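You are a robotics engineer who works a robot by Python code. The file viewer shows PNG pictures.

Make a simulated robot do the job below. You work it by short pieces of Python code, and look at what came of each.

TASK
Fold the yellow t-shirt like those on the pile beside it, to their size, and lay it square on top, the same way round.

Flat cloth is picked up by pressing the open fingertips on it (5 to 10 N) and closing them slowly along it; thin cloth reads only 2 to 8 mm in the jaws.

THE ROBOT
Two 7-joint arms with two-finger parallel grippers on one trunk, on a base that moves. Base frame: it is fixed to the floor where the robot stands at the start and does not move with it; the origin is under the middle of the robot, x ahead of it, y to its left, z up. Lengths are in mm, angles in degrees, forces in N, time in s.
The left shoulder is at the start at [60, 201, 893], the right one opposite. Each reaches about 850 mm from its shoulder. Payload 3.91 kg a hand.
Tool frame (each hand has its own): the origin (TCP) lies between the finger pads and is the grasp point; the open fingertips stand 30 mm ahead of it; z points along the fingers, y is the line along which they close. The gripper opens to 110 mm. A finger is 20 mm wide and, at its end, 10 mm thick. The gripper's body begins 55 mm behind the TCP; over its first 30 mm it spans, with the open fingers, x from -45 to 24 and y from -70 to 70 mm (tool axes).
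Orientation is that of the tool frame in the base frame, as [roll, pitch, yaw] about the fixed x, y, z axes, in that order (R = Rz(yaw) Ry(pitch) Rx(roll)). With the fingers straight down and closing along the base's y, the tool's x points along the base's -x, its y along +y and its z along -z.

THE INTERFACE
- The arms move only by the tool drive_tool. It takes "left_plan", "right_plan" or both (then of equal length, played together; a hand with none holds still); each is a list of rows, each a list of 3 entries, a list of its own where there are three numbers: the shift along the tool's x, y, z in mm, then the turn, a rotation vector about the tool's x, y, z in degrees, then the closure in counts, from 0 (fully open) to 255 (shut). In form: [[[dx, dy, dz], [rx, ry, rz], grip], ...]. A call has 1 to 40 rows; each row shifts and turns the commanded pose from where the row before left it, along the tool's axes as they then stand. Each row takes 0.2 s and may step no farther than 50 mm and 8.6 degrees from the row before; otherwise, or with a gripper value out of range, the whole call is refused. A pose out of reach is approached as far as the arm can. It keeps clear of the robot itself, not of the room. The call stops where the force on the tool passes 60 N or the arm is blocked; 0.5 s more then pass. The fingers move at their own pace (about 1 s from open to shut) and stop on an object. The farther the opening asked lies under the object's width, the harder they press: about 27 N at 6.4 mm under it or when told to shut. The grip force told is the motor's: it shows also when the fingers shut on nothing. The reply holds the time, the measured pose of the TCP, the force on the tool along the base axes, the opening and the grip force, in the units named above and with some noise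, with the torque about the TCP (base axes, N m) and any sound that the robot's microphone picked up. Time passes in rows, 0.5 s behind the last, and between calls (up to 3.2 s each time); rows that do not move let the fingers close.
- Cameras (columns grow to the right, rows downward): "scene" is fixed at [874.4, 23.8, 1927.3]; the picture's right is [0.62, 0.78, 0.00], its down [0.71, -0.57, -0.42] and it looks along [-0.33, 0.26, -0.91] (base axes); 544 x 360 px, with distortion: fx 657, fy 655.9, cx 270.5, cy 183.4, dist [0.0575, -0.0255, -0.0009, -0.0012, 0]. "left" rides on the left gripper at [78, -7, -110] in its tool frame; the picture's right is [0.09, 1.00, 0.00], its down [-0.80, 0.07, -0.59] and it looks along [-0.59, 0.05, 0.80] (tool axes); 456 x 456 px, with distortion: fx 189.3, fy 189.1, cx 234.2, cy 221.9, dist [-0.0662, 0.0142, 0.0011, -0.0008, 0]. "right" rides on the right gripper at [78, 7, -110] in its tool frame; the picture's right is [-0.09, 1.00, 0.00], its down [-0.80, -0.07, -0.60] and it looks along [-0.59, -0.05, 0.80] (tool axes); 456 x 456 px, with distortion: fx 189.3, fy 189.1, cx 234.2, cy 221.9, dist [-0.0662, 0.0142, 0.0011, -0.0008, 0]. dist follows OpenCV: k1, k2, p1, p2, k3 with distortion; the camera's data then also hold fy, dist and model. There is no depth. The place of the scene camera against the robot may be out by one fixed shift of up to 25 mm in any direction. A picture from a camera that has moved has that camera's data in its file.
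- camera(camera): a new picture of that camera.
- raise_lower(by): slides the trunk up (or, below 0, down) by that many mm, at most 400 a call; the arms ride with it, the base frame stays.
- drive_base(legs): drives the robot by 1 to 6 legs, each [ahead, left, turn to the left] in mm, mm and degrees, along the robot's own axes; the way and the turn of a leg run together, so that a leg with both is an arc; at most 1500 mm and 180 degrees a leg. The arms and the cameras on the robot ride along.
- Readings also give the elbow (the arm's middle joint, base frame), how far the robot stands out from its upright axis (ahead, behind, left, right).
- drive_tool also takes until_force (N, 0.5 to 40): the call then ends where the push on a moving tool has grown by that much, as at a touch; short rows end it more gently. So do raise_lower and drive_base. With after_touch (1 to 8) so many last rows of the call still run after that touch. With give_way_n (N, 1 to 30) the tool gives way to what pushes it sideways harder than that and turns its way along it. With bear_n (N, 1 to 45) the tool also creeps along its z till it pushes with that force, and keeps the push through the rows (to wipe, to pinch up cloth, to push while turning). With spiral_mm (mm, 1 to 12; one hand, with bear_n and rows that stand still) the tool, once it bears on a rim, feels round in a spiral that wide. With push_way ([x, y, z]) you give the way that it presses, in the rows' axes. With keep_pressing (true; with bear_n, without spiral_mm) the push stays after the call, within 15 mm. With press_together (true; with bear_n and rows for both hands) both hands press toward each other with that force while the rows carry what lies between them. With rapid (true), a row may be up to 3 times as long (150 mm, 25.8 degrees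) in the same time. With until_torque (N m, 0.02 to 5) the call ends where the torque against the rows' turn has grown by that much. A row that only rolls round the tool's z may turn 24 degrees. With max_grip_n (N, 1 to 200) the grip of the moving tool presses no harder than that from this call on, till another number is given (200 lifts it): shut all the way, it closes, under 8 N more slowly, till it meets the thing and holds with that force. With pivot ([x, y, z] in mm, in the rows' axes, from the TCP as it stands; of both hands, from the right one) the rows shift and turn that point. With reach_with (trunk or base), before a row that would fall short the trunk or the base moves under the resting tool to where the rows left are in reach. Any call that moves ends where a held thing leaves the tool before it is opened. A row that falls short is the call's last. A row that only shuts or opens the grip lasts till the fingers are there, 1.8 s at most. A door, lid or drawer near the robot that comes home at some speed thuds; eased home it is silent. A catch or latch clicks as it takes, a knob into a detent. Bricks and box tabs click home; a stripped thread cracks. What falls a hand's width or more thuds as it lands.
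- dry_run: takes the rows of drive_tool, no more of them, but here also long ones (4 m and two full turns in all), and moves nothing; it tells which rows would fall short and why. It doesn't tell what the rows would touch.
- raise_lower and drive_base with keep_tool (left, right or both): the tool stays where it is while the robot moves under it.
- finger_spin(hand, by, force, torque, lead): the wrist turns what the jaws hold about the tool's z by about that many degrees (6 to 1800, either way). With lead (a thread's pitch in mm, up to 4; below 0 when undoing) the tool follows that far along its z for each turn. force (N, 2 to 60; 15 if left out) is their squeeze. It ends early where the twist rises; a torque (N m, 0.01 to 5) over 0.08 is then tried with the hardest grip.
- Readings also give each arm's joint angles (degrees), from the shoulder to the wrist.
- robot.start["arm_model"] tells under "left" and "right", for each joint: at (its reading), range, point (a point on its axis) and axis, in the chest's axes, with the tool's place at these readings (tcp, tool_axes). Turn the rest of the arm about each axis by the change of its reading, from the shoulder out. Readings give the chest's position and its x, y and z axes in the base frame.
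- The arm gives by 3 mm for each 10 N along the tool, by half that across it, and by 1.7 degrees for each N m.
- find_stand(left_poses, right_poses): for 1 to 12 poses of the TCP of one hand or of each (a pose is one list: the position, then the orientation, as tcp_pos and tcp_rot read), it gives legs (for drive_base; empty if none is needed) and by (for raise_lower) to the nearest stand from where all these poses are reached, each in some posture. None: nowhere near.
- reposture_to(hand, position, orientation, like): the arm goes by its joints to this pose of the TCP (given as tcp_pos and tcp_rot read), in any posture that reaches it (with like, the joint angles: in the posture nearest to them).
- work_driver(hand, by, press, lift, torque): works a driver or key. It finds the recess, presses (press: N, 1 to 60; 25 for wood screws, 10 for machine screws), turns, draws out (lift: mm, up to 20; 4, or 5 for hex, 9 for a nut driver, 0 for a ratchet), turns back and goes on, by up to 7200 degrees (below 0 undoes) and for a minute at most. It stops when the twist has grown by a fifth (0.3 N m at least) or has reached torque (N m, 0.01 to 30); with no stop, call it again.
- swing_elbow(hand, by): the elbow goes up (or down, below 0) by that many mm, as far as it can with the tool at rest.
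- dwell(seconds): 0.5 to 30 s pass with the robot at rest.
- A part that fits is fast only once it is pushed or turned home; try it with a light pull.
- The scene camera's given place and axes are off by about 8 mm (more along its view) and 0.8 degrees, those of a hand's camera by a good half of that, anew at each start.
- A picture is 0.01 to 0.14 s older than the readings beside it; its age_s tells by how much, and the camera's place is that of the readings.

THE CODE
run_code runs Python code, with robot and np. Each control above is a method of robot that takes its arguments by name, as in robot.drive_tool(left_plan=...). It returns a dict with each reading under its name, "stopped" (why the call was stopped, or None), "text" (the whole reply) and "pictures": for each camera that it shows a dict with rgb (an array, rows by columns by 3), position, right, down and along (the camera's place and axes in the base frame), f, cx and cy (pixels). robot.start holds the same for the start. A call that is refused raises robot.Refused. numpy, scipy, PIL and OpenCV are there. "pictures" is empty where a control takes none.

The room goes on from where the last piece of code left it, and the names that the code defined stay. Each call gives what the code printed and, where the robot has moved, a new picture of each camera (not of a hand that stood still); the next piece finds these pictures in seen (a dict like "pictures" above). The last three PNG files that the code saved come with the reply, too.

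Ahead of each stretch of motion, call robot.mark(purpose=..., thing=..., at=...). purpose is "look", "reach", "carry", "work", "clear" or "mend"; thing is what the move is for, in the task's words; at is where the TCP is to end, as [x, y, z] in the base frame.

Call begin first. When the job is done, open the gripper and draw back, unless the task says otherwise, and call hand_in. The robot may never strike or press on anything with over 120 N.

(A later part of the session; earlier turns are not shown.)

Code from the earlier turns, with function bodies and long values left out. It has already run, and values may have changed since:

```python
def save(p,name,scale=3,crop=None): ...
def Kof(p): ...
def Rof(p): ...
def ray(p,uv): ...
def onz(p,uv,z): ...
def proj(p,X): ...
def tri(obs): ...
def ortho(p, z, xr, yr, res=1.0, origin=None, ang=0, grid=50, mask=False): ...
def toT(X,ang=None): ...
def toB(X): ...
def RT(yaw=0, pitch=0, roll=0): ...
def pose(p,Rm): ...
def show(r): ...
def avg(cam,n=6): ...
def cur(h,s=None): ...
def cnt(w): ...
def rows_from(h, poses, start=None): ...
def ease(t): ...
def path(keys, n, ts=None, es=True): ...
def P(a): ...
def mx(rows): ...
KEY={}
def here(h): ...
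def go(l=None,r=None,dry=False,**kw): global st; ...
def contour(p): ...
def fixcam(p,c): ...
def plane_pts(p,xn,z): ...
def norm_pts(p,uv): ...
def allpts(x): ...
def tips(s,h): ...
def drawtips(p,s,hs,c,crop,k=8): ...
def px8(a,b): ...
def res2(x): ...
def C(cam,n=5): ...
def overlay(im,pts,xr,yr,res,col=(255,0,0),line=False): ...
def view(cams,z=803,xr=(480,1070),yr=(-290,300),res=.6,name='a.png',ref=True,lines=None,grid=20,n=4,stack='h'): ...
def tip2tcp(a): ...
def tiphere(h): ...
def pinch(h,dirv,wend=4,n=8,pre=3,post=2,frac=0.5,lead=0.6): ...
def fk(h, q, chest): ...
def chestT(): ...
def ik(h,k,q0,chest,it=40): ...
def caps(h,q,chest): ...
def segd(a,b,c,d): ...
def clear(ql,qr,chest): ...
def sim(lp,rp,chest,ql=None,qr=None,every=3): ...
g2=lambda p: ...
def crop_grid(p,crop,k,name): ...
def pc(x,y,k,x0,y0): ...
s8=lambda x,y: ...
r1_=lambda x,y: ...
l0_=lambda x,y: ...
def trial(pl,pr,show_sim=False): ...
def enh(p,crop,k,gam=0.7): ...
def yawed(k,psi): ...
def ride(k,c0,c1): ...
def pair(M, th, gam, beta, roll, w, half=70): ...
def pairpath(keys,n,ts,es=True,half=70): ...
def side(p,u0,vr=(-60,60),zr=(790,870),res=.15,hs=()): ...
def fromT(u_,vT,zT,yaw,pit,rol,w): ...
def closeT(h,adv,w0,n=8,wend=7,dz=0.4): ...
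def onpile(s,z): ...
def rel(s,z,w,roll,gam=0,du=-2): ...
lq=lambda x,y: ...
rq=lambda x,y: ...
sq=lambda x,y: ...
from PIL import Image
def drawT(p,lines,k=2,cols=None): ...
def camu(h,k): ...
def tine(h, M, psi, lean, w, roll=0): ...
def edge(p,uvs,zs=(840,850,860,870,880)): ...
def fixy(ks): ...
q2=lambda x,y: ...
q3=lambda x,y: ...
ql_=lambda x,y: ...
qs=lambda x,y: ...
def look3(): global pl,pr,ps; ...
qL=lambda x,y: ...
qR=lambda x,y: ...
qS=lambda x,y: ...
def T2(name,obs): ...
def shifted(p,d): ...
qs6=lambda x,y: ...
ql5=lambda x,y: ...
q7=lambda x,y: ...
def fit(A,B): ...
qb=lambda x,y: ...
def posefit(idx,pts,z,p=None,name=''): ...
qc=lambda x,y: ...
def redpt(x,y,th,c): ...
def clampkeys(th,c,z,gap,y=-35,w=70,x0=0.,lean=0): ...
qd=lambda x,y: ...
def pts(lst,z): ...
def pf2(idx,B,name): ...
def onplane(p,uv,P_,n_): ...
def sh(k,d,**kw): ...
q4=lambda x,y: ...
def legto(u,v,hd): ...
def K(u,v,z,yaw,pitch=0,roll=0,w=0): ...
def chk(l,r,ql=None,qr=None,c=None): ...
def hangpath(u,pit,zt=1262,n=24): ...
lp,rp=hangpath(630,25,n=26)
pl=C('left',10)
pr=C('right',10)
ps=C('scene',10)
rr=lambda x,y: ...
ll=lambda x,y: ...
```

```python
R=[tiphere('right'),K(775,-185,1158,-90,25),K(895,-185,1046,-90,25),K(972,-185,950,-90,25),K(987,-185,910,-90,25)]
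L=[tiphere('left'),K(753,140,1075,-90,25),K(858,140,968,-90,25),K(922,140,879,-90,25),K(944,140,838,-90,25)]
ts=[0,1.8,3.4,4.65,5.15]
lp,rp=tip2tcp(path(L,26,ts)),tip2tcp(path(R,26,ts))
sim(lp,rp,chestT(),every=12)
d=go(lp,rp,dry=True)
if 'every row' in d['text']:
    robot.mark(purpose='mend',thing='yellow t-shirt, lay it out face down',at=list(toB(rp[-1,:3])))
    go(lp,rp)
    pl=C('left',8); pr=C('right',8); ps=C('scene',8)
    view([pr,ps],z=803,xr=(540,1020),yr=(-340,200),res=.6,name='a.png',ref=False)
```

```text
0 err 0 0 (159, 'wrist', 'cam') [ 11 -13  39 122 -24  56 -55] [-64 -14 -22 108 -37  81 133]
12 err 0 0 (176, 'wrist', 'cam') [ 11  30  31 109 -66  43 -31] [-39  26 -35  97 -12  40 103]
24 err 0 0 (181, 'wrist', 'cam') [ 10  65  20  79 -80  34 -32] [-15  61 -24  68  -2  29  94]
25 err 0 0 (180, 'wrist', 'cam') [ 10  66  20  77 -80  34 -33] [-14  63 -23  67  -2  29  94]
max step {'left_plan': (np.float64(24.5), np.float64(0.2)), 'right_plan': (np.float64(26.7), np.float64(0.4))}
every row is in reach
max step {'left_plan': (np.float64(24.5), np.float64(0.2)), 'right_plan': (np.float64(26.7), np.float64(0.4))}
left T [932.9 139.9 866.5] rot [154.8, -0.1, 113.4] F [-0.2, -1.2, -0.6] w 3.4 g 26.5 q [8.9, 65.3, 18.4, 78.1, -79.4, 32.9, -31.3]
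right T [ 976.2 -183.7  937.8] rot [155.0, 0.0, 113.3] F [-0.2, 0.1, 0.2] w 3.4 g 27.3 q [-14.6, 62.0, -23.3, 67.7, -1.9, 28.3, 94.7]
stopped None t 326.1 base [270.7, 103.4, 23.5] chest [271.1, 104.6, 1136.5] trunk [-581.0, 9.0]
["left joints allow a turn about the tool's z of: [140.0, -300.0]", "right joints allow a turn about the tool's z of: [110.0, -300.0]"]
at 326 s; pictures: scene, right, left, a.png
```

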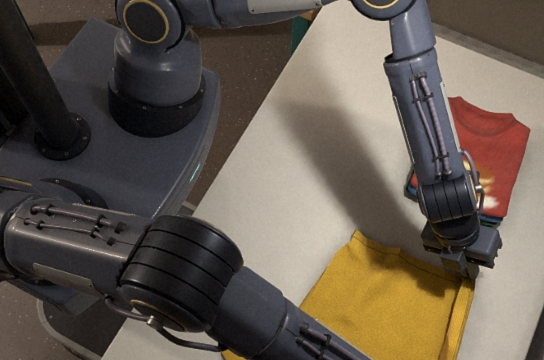

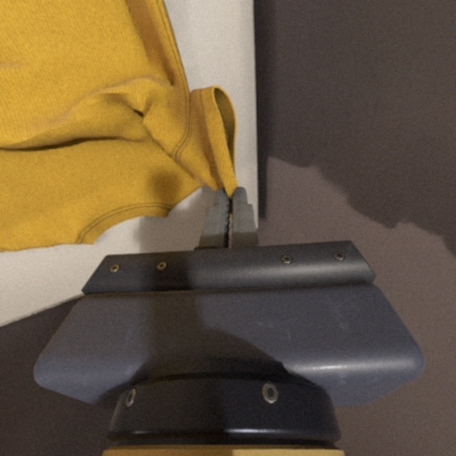

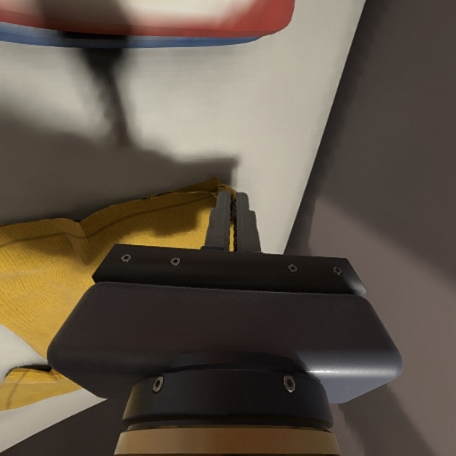

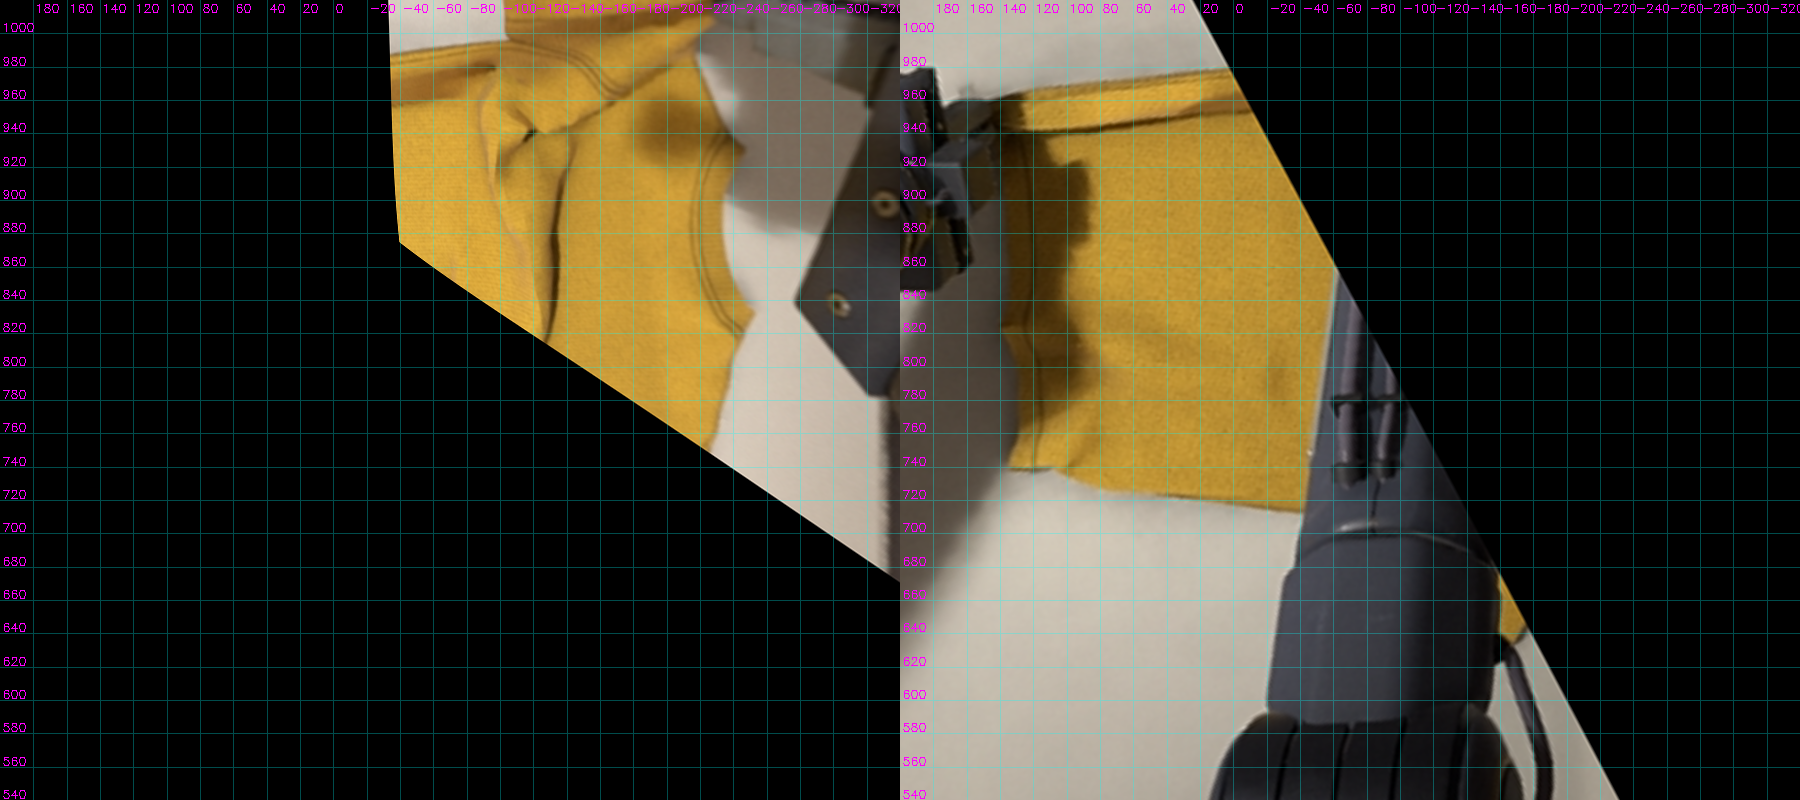

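```python
Image.fromarray(enh(pl,(0,130,300,430),3.6,0.6)).save('l.png')
Image.fromarray(enh(pr,(0,0,280,280),3.8,0.9)).save('r.png')
Image.fromarray(enh(ps,(280,210,520,360),5,0.7)).save('s.png')
```

```text
at 326 s; pictures: l.png, r.png, s.png
```

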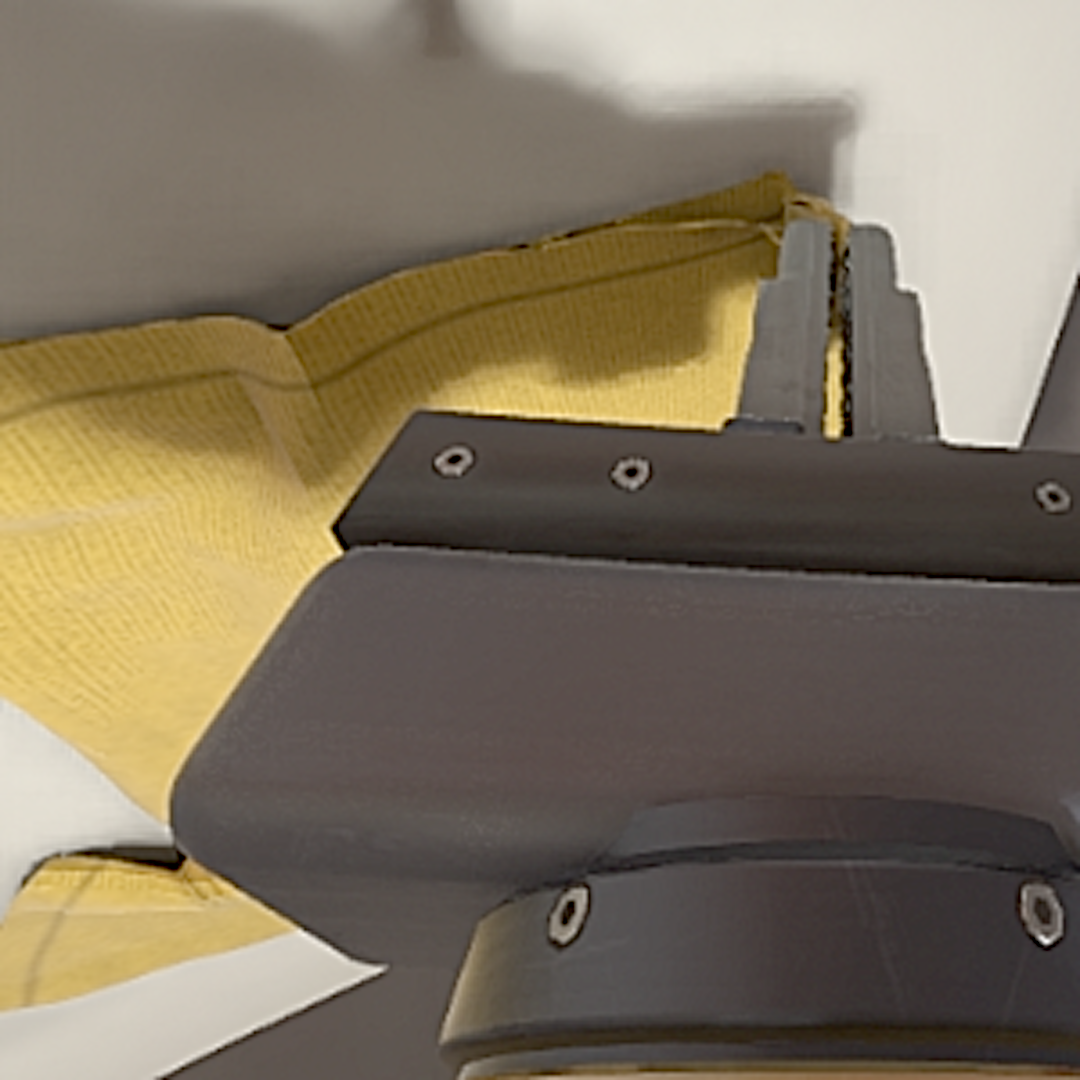

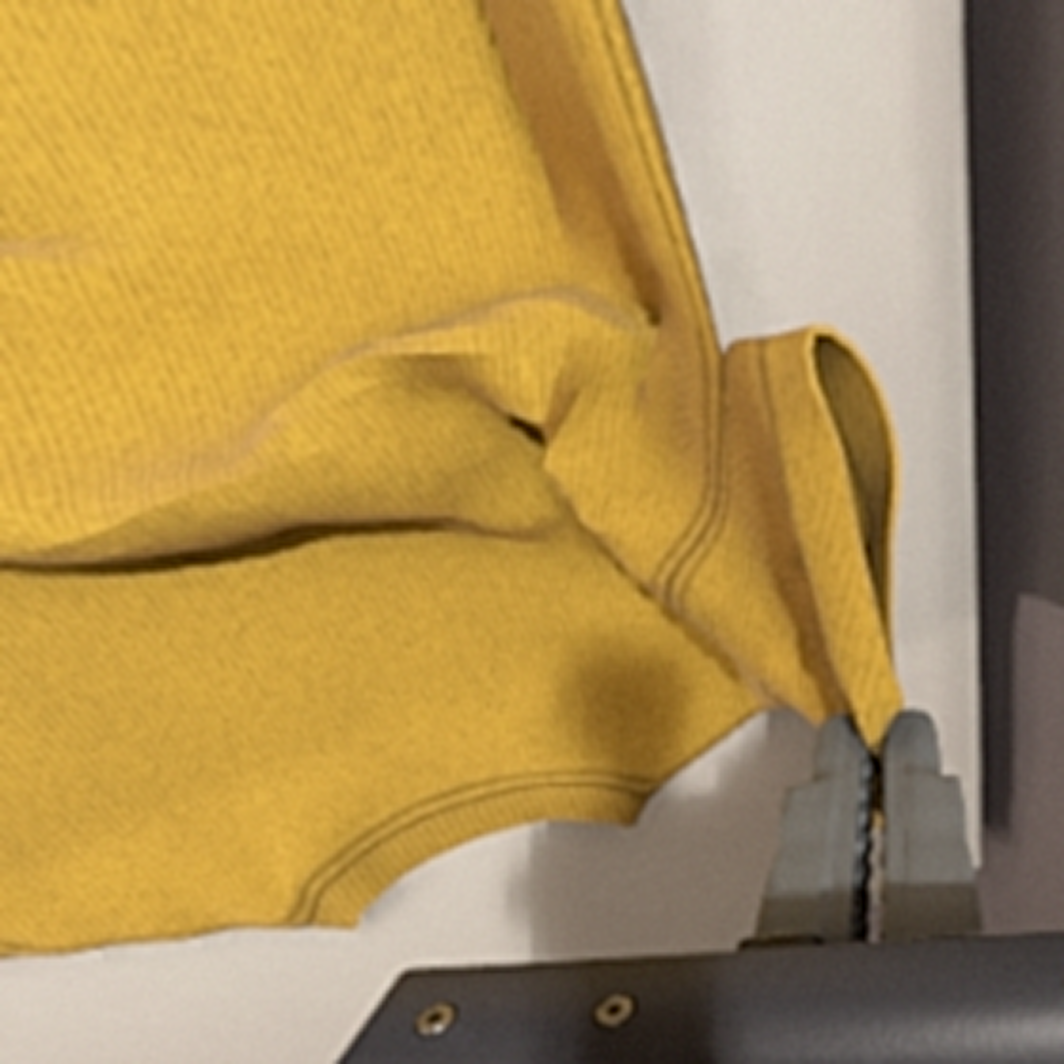

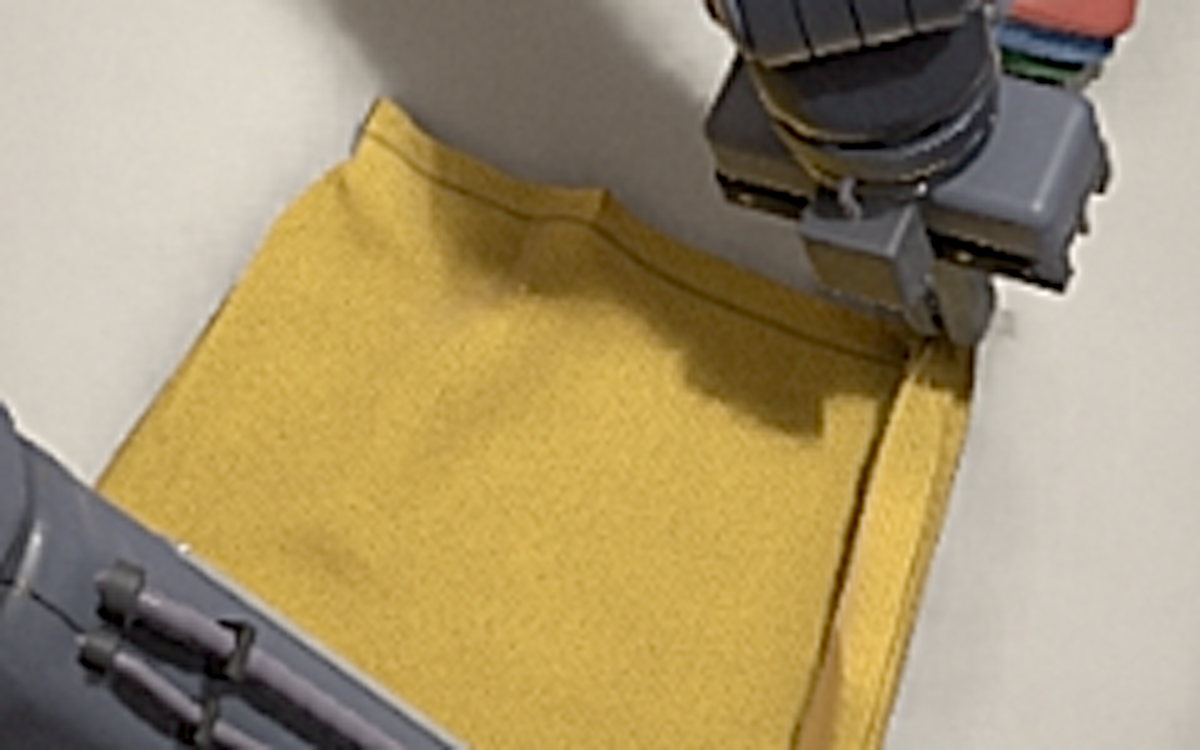

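```python
R=[tiphere('right'),K(940,-185,915,-90,25),K(880,-185,884,-90,25),K(846,-186,838,-90,25),K(837,-186,813,-90,25)]
L=[tiphere('left'),K(938,140,838,-90,25),K(926,140,831,-90,24),K(917,140,819,-90,22),K(913,140,809,-90,20)]
ts=[0,1,2.2,3.2,3.8]
lp,rp=tip2tcp(path(L,12,ts)),tip2tcp(path(R,12,ts))
robot.mark(purpose='work',thing='yellow t-shirt, fold the far side in',at=list(toB(rp[-1,:3])))
go(lp,rp)
pl=C('left',8); pr=C('right',8); ps=C('scene',8)
view([pr,ps,pl],z=808,xr=(660,1020),yr=(-280,200),res=.7,name='a.png',ref=False)
Image.fromarray(enh(pl,(60,120,340,300),4,0.6)).save('l.png')
Image.fromarray(enh(pr,(0,0,456,280),2.6,0.9)).save('r.png')
```

```text
max step {'left_plan': (np.float64(5.4), np.float64(0.9)), 'right_plan': (np.float64(24.8), np.float64(0.0))}
left T [902.6 139.7 838.2] rot [159.9, 0.1, 113.3] F [-0.5, -0.7, 1.4] w 3.4 g 27.3 q [9.9, 66.8, 17.9, 80.5, -77.3, 33.7, -32.3]
right T [ 824.6 -186.6  839.2] rot [154.9, -0.1, 113.3] F [0.1, 0.4, 0.9] w 3.4 g 26.7 q [-17.5, 61.3, -25.3, 103.2, -0.4, -5.5, 95.2]
stopped None t 329.4 base [270.7, 103.4, 23.5] chest [270.7, 104.5, 1136.5] trunk [-581.0, 9.0]
["left joints allow a turn about the tool's z of: [140.0, -300.0]", "right joints allow a turn about the tool's z of: [220.0, -360.0]"]
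at 329 s; pictures: scene, right, left, l.png, r.png
```

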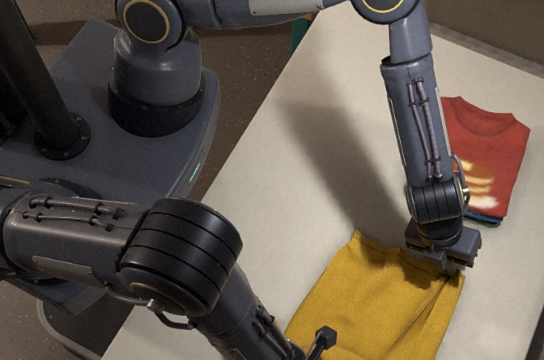

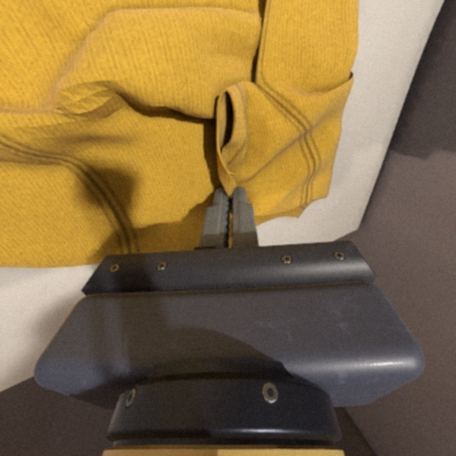

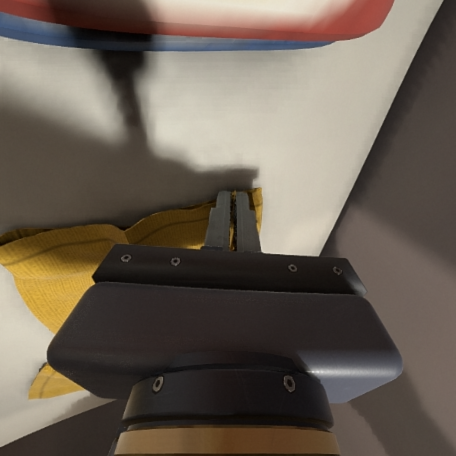

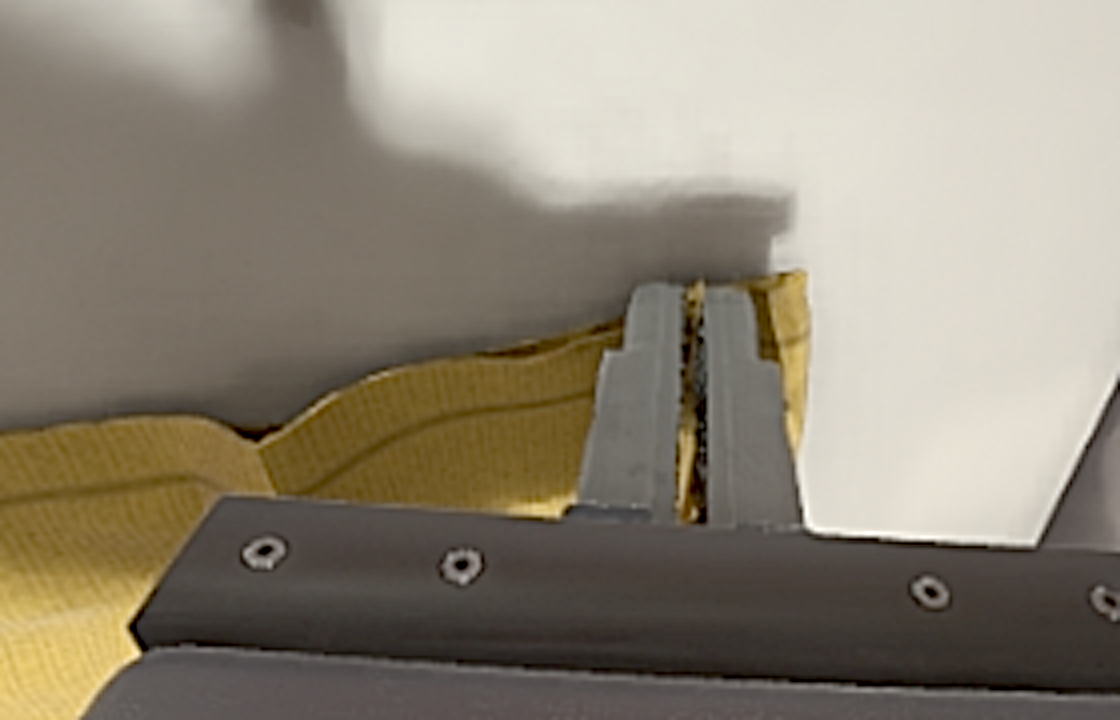

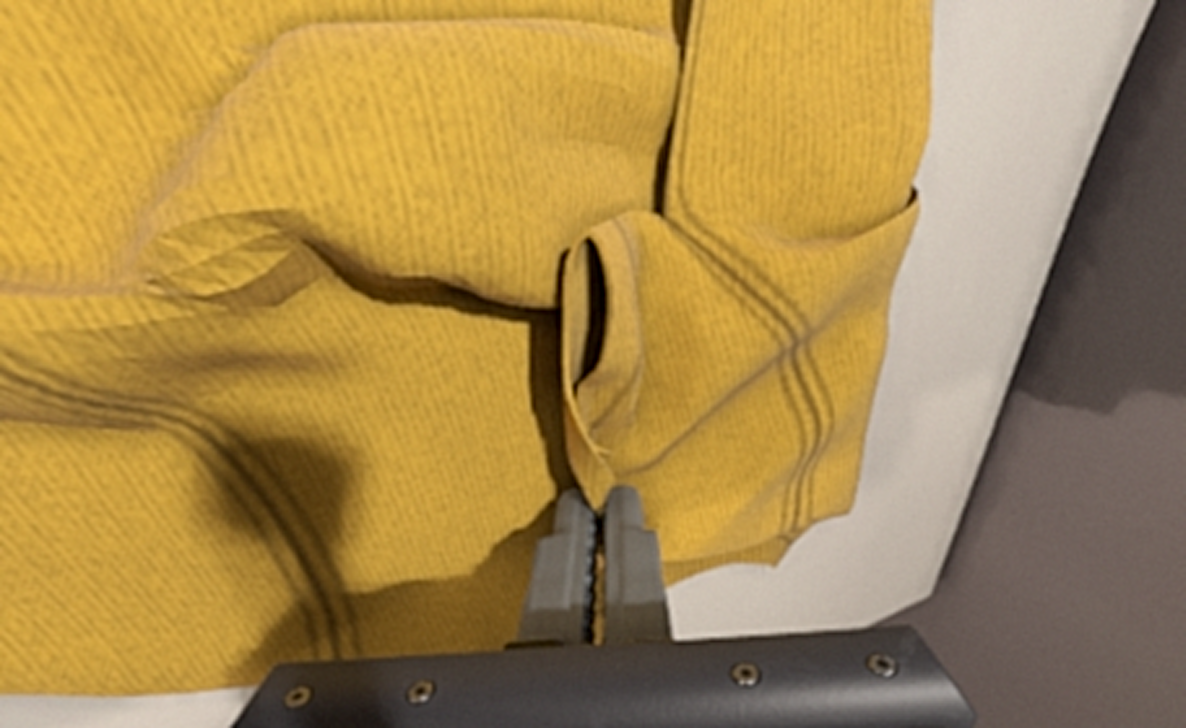

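View a.png

```text
The path a.png is not an absolute path, it should start with `/`. Maybe you meant /a.png?
```

```python
view([pr,ps],z=808,xr=(600,1020),yr=(-280,200),res=.55,name='b.png',ref=False)
```

```text
at 329 s; pictures: b.png
```

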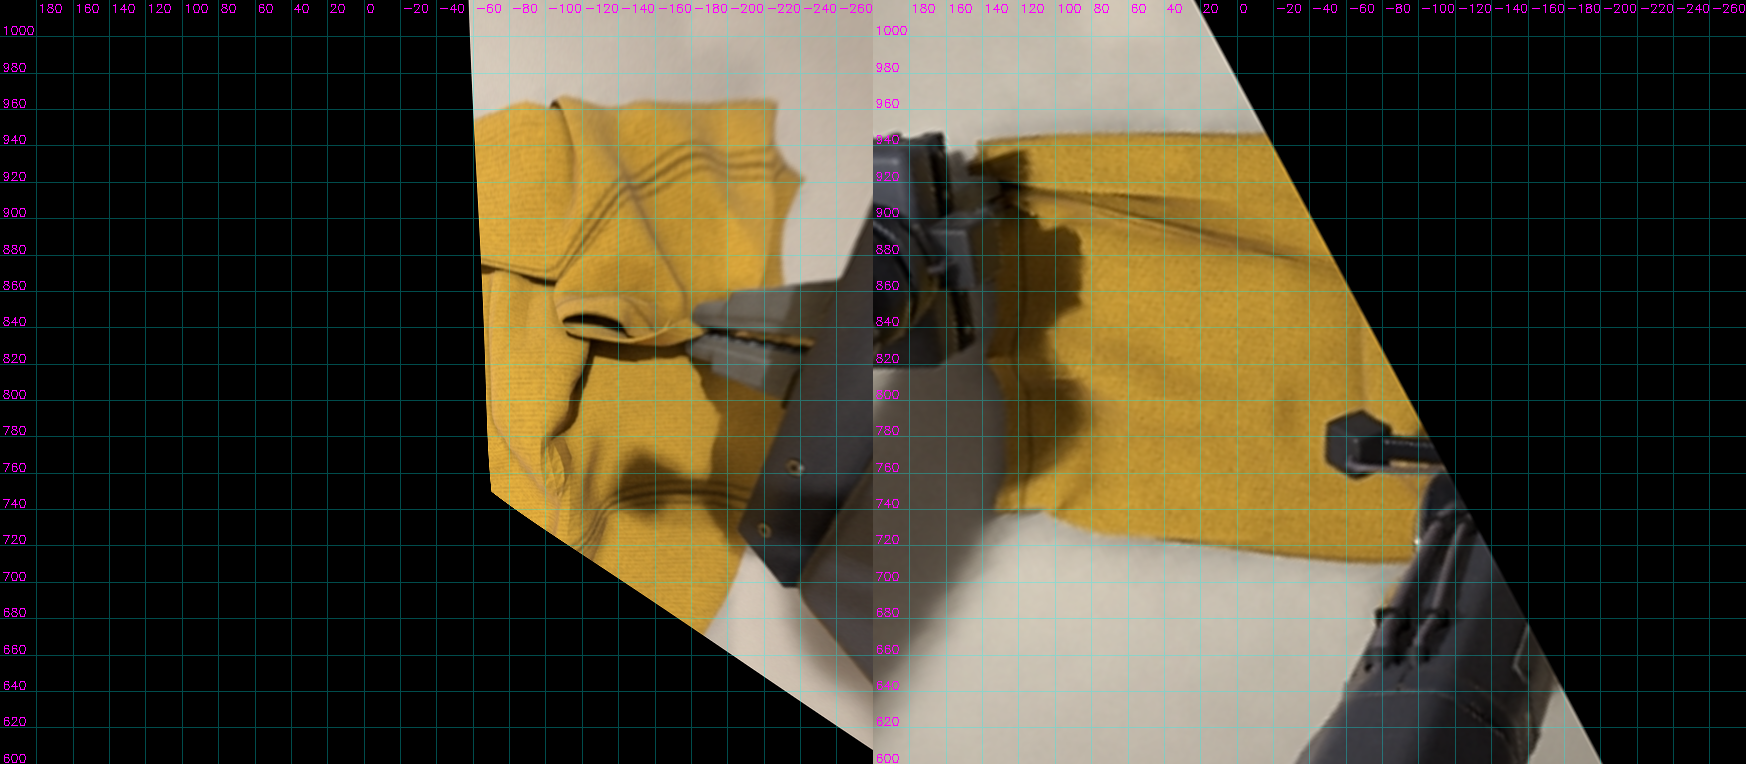

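```python
kl=here('left');kl[6]=0
robot.mark(purpose='work',thing='yellow t-shirt, hold the hem down',at=list(toB(kl[:3])))
go(np.array([kl]*3),bear_n=7,keep_pressing=True)
k0=tiphere('right');k0[6]=0
R=[k0,K(833,-186,815,-90,20,0,25),K(812,-184,815,-90,10,0,36),K(785,-184,816,-90,4,0,36),K(790,-190,845,-90,2,0,70),K(845,-199,848,-90,2,0,100),K(858,-200,830,-90,2,0,100)]
rp=tip2tcp(path(R,15,[0,3,5,7,9.5,13,15],es=False))
robot.mark(purpose='mend',thing='yellow t-shirt, shoulders, to draw the pleat out',at=list(toB(rp[-1,:3])))
go(None,rp)
pr=C('right',8)
view([pr],z=808,xr=(700,1020),yr=(-280,-40),res=.35,name='a.png',ref=False)
Image.fromarray(enh(pr,(0,0,456,280),2.6,0.9)).save('r.png')
```

```text
max step {'left_plan': (np.float64(0.0), np.float64(0.1))}
left T [903.9 139.3 835.5] rot [159.9, 0.0, 113.3] F [-1.0, -0.9, 3.1] w 3.4 g 27.2 q [9.9, 67.3, 17.8, 80.0, -77.3, 33.7, -32.4]
right T [ 824.7 -186.7  839.5] rot [154.9, 0.0, 113.3] F [0.1, 0.4, 0.9] w 3.4 g 26.7 q [-17.5, 61.2, -25.3, 103.2, -0.4, -5.5, 95.2]
stopped None t 330.3 base [270.6, 103.4, 23.5] chest [270.5, 104.4, 1136.5] trunk [-581.0, 9.0]
["left joints allow a turn about the tool's z of: [140.0, -300.0]"]
max step {'right_plan': (np.float64(20.4), np.float64(5.3))}
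left T [904.9 139.4 834.9] rot [159.8, 0.1, 113.3] F [-1.9, -1.1, 6.1] w 3.4 g 27.2 q [9.9, 67.6, 17.7, 79.6, -77.3, 33.5, -32.5]
right T [ 857.2 -199.7  860.6] rot [177.8, -0.1, 113.5] F [-0.1, 0.1, 0.3] w 99.7 g 0.1 q [-11.1, 62.9, -20.9, 78.2, -2.3, 38.6, 92.8]
stopped None t 334.4 base [270.7, 103.4, 23.5] chest [270.5, 104.2, 1137.9] trunk [-581.0, 9.0]
["right joints allow a turn about the tool's z of: [110.0, -300.0]"]
at 334 s; pictures: scene, right, left, a.png, r.png
```

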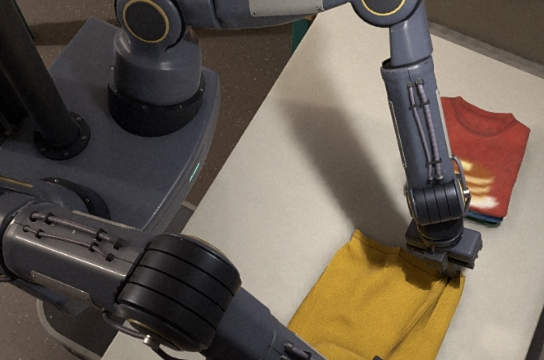

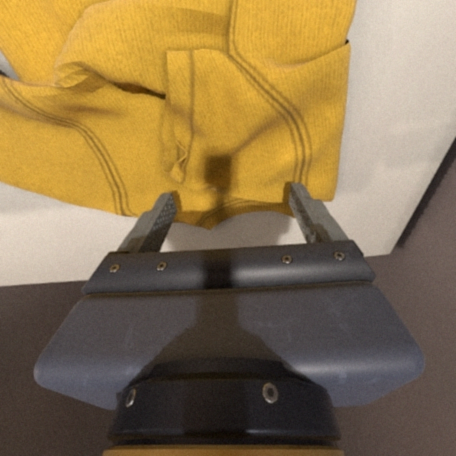

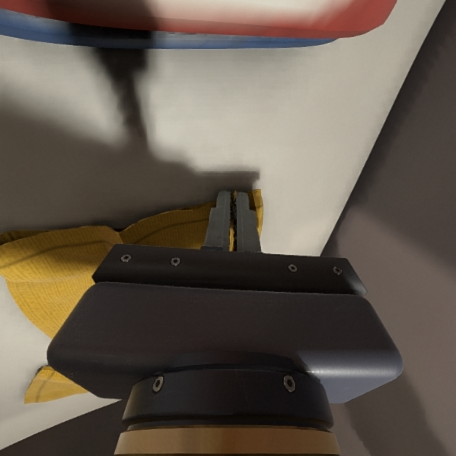

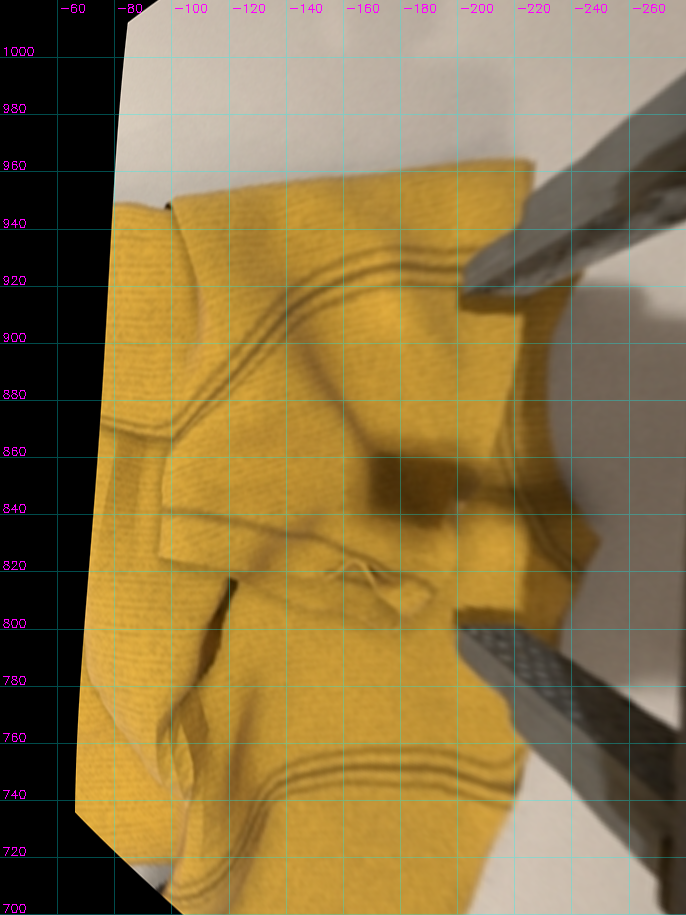

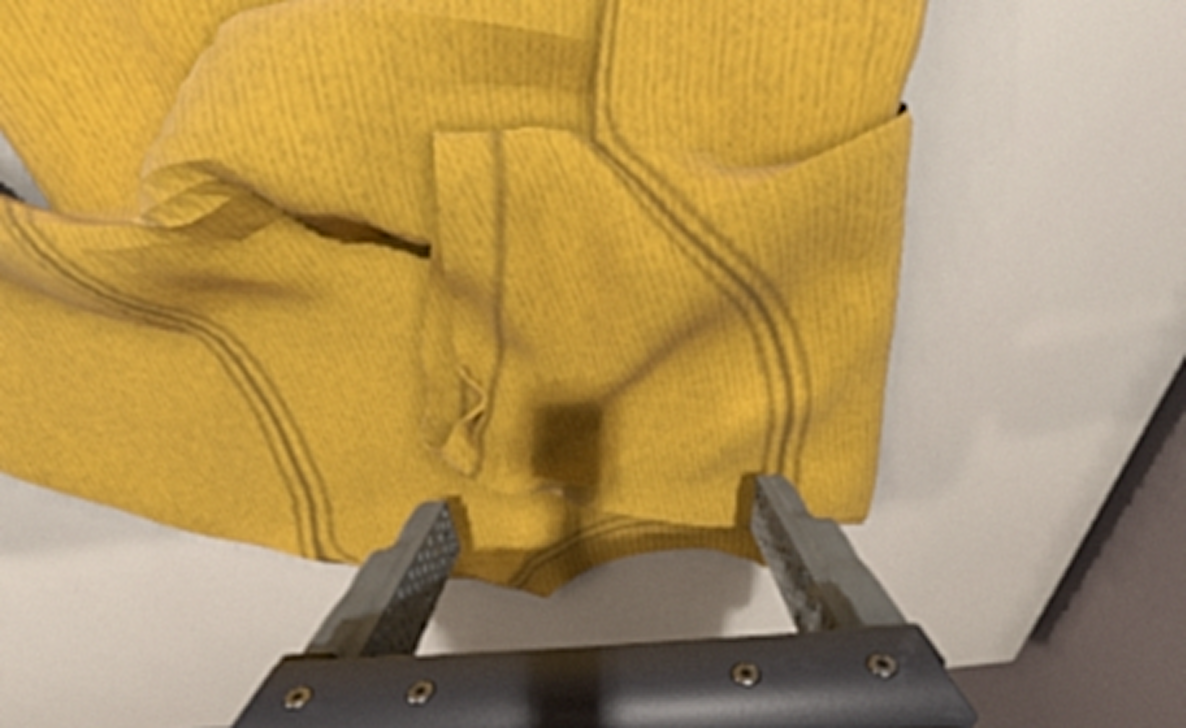

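```python
k=tip2tcp(K(858,-204,809,-90,2,0,100))
go(None,path([here('right'),k],2))
k=here('right');k[6]=100
rows=np.vstack([k,k,k,k,path([k,k+[-3,-76,0,0,0,0,0]],12)])
robot.mark(purpose='mend',thing='yellow t-shirt, draw the pleat out',at=list(toB(rows[-1,:3])))
go(None,rows,bear_n=5)
pl=C('left',8); pr=C('right',8); ps=C('scene',8)
view([pr,ps],z=806,xr=(600,1020),yr=(-340,200),res=.6,name='a.png',ref=False)
Image.fromarray(enh(pr,(0,0,456,280),2.6,0.9)).save('r.png')
```

```text
max step {'right_plan': (np.float64(11.0), np.float64(0.3))}
left T [904.9 139.4 834.9] rot [159.8, 0.0, 113.3] F [-1.8, -1.0, 5.9] w 3.4 g 27.1 q [9.9, 67.6, 17.7, 79.6, -77.3, 33.5, -32.5]
right T [ 856.3 -204.1  839.2] rot [178.1, 0.0, 113.2] F [0.0, 0.2, 0.3] w 99.7 g 0.1 q [-9.7, 65.5, -20.8, 77.1, -2.1, 37.1, 92.5]
stopped None t 335.2 base [270.7, 103.4, 23.5] chest [270.6, 104.2, 1137.9] trunk [-581.0, 9.0]
["right joints allow a turn about the tool's z of: [110.0, -300.0]"]
max step {'right_plan': (np.float64(8.2), np.float64(0.1))}
left T [904.9 139.3 834.9] rot [159.8, 0.1, 113.3] F [-1.6, -1.3, 6.3] w 3.4 g 26.5 q [9.9, 67.7, 17.8, 79.6, -77.3, 33.5, -32.6]
right T [ 854.4 -278.3  833.6] rot [178.3, -0.2, 113.0] F [-0.1, 2.5, 4.2] w 99.4 g 0.1 q [-0.9, 63.5, -20.1, 75.9, -2.4, 37.5, 84.2]
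stopped None t 338.8 base [270.6, 103.4, 23.5] chest [270.4, 104.2, 1137.9] trunk [-581.0, 9.0]
["right joints allow a turn about the tool's z of: [120.0, -290.0]"]
at 339 s; pictures: scene, right, a.png, r.png
```

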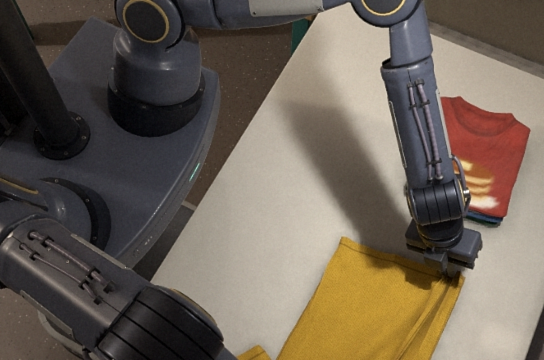

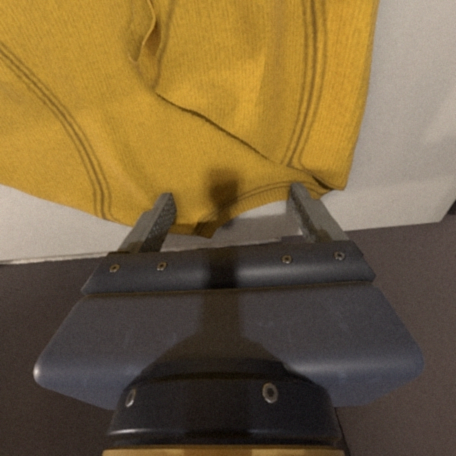

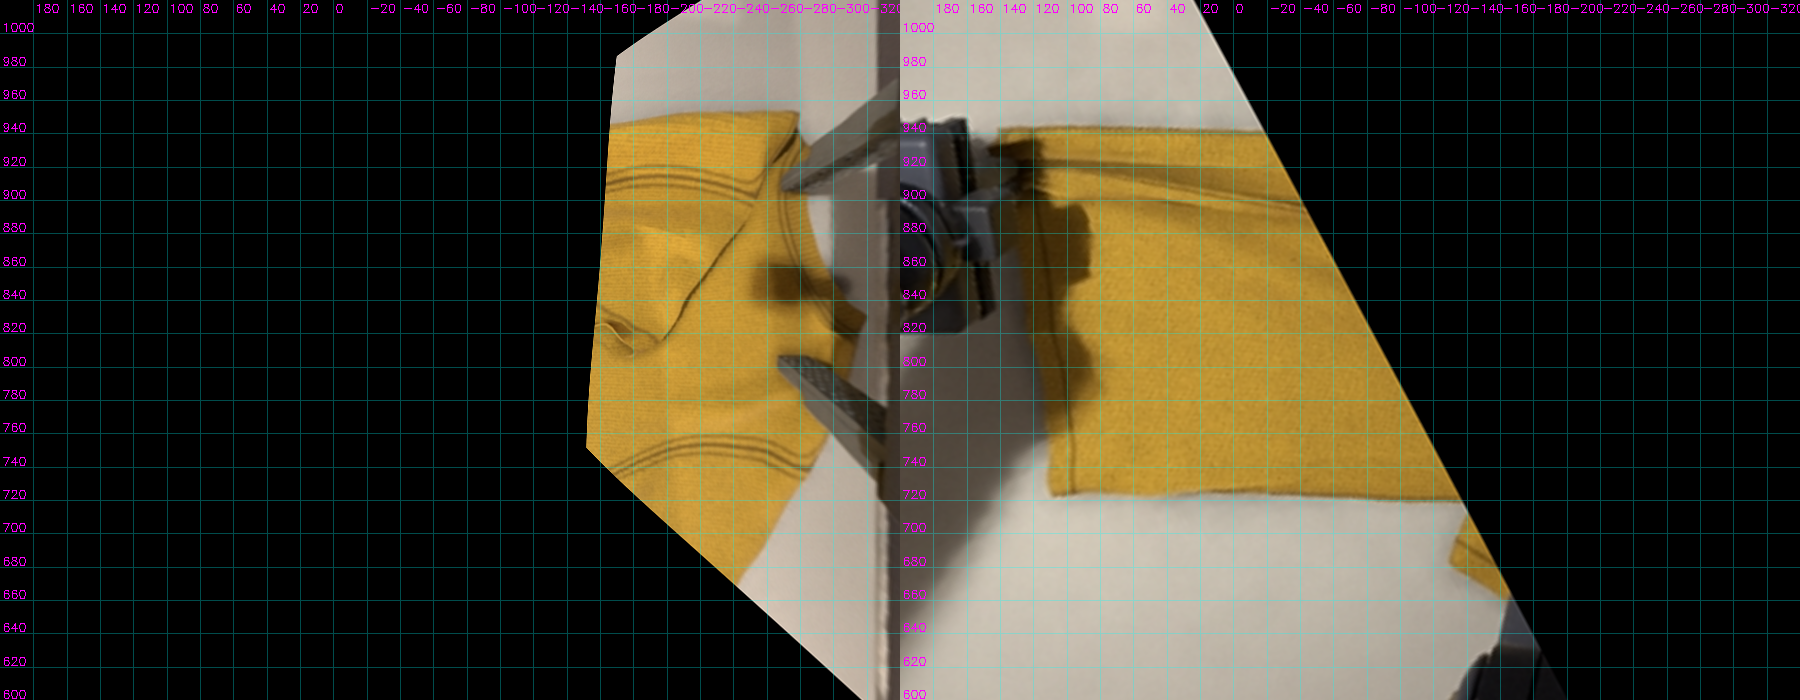

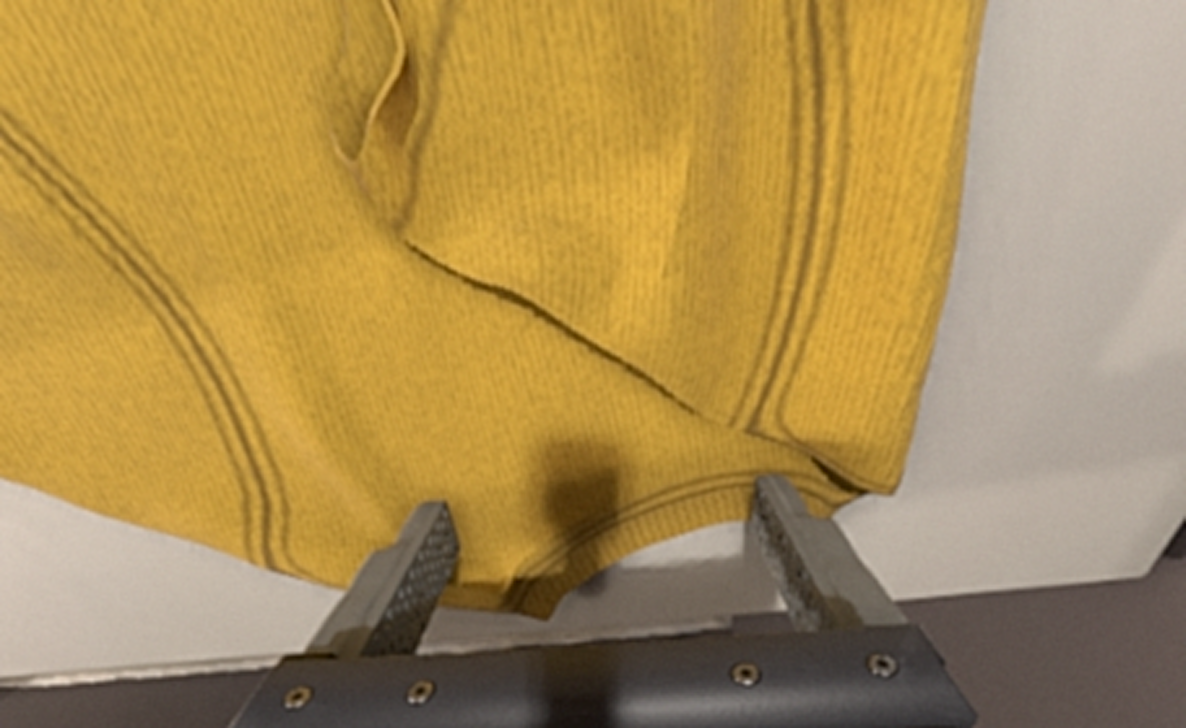

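```python
k0=tiphere('left');k0[6]=0
L=[k0,K(913,139,812,-90,16,0,24),K(893,136,813,-90,8,0,34),K(862,132,814,-90,3,0,34),K(835,125,845,-90,0,0,36),K(790,112,885,-90,0,0,38)]
r0=tiphere('right');r0[6]=100
R=[r0,r0+[0,0,22,0,0,0,-5],K(835,-270,870,-90,0,0,80),K(805,-260,905,-90,0,0,62),K(770,-248,925,-90,0,0,48),K(740,-238,925,-90,0,0,40)]
ts=[0,3,5,7,9.5,12]
lp,rp=tip2tcp(path(L,12,ts,es=False)),tip2tcp(path(R,12,ts,es=False))
robot.mark(purpose='reach',thing='yellow t-shirt, near hem corner and near cuff',at=list(toB([645,-205,834])))
go(lp,rp)
pl=C('left',8); pr=C('right',8); ps=C('scene',8)
view([pr,ps],z=804,xr=(580,1000),yr=(-340,200),res=.6,name='a.png',ref=False)
Image.fromarray(enh(pr,(60,0,456,260),3,0.9)).save('r.png')
Image.fromarray(enh(pl,(100,120,400,280),4,0.7)).save('l.png')
```

```text
max step {'left_plan': (np.float64(27.3), np.float64(4.3)), 'right_plan': (np.float64(27.9), np.float64(1.0))}
left T [790.  111.9 913.1] rot [-179.6, 0.0, 113.2] F [-0.9, 0.2, 0.5] w 37.8 g 0.1 q [11.0, 55.7, 28.9, 92.7, -56.6, 55.4, -41.1]
right T [ 738.6 -239.6  952.4] rot [179.6, 0.3, 113.6] F [0.0, -0.1, 0.2] w 39.5 g 0.1 q [-18.1, 38.4, -27.2, 106.7, -6.3, 36.5, 91.2]
stopped None t 342.0 base [270.7, 103.4, 23.5] chest [270.5, 104.2, 1136.3] trunk [-581.0, 9.0]
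["left joints allow a turn about the tool's z of: [140.0, -290.0]", "right joints allow a turn about the tool's z of: [140.0, -310.0]"]
at 342 s; pictures: scene, right, left, a.png, r.png, l.png
```

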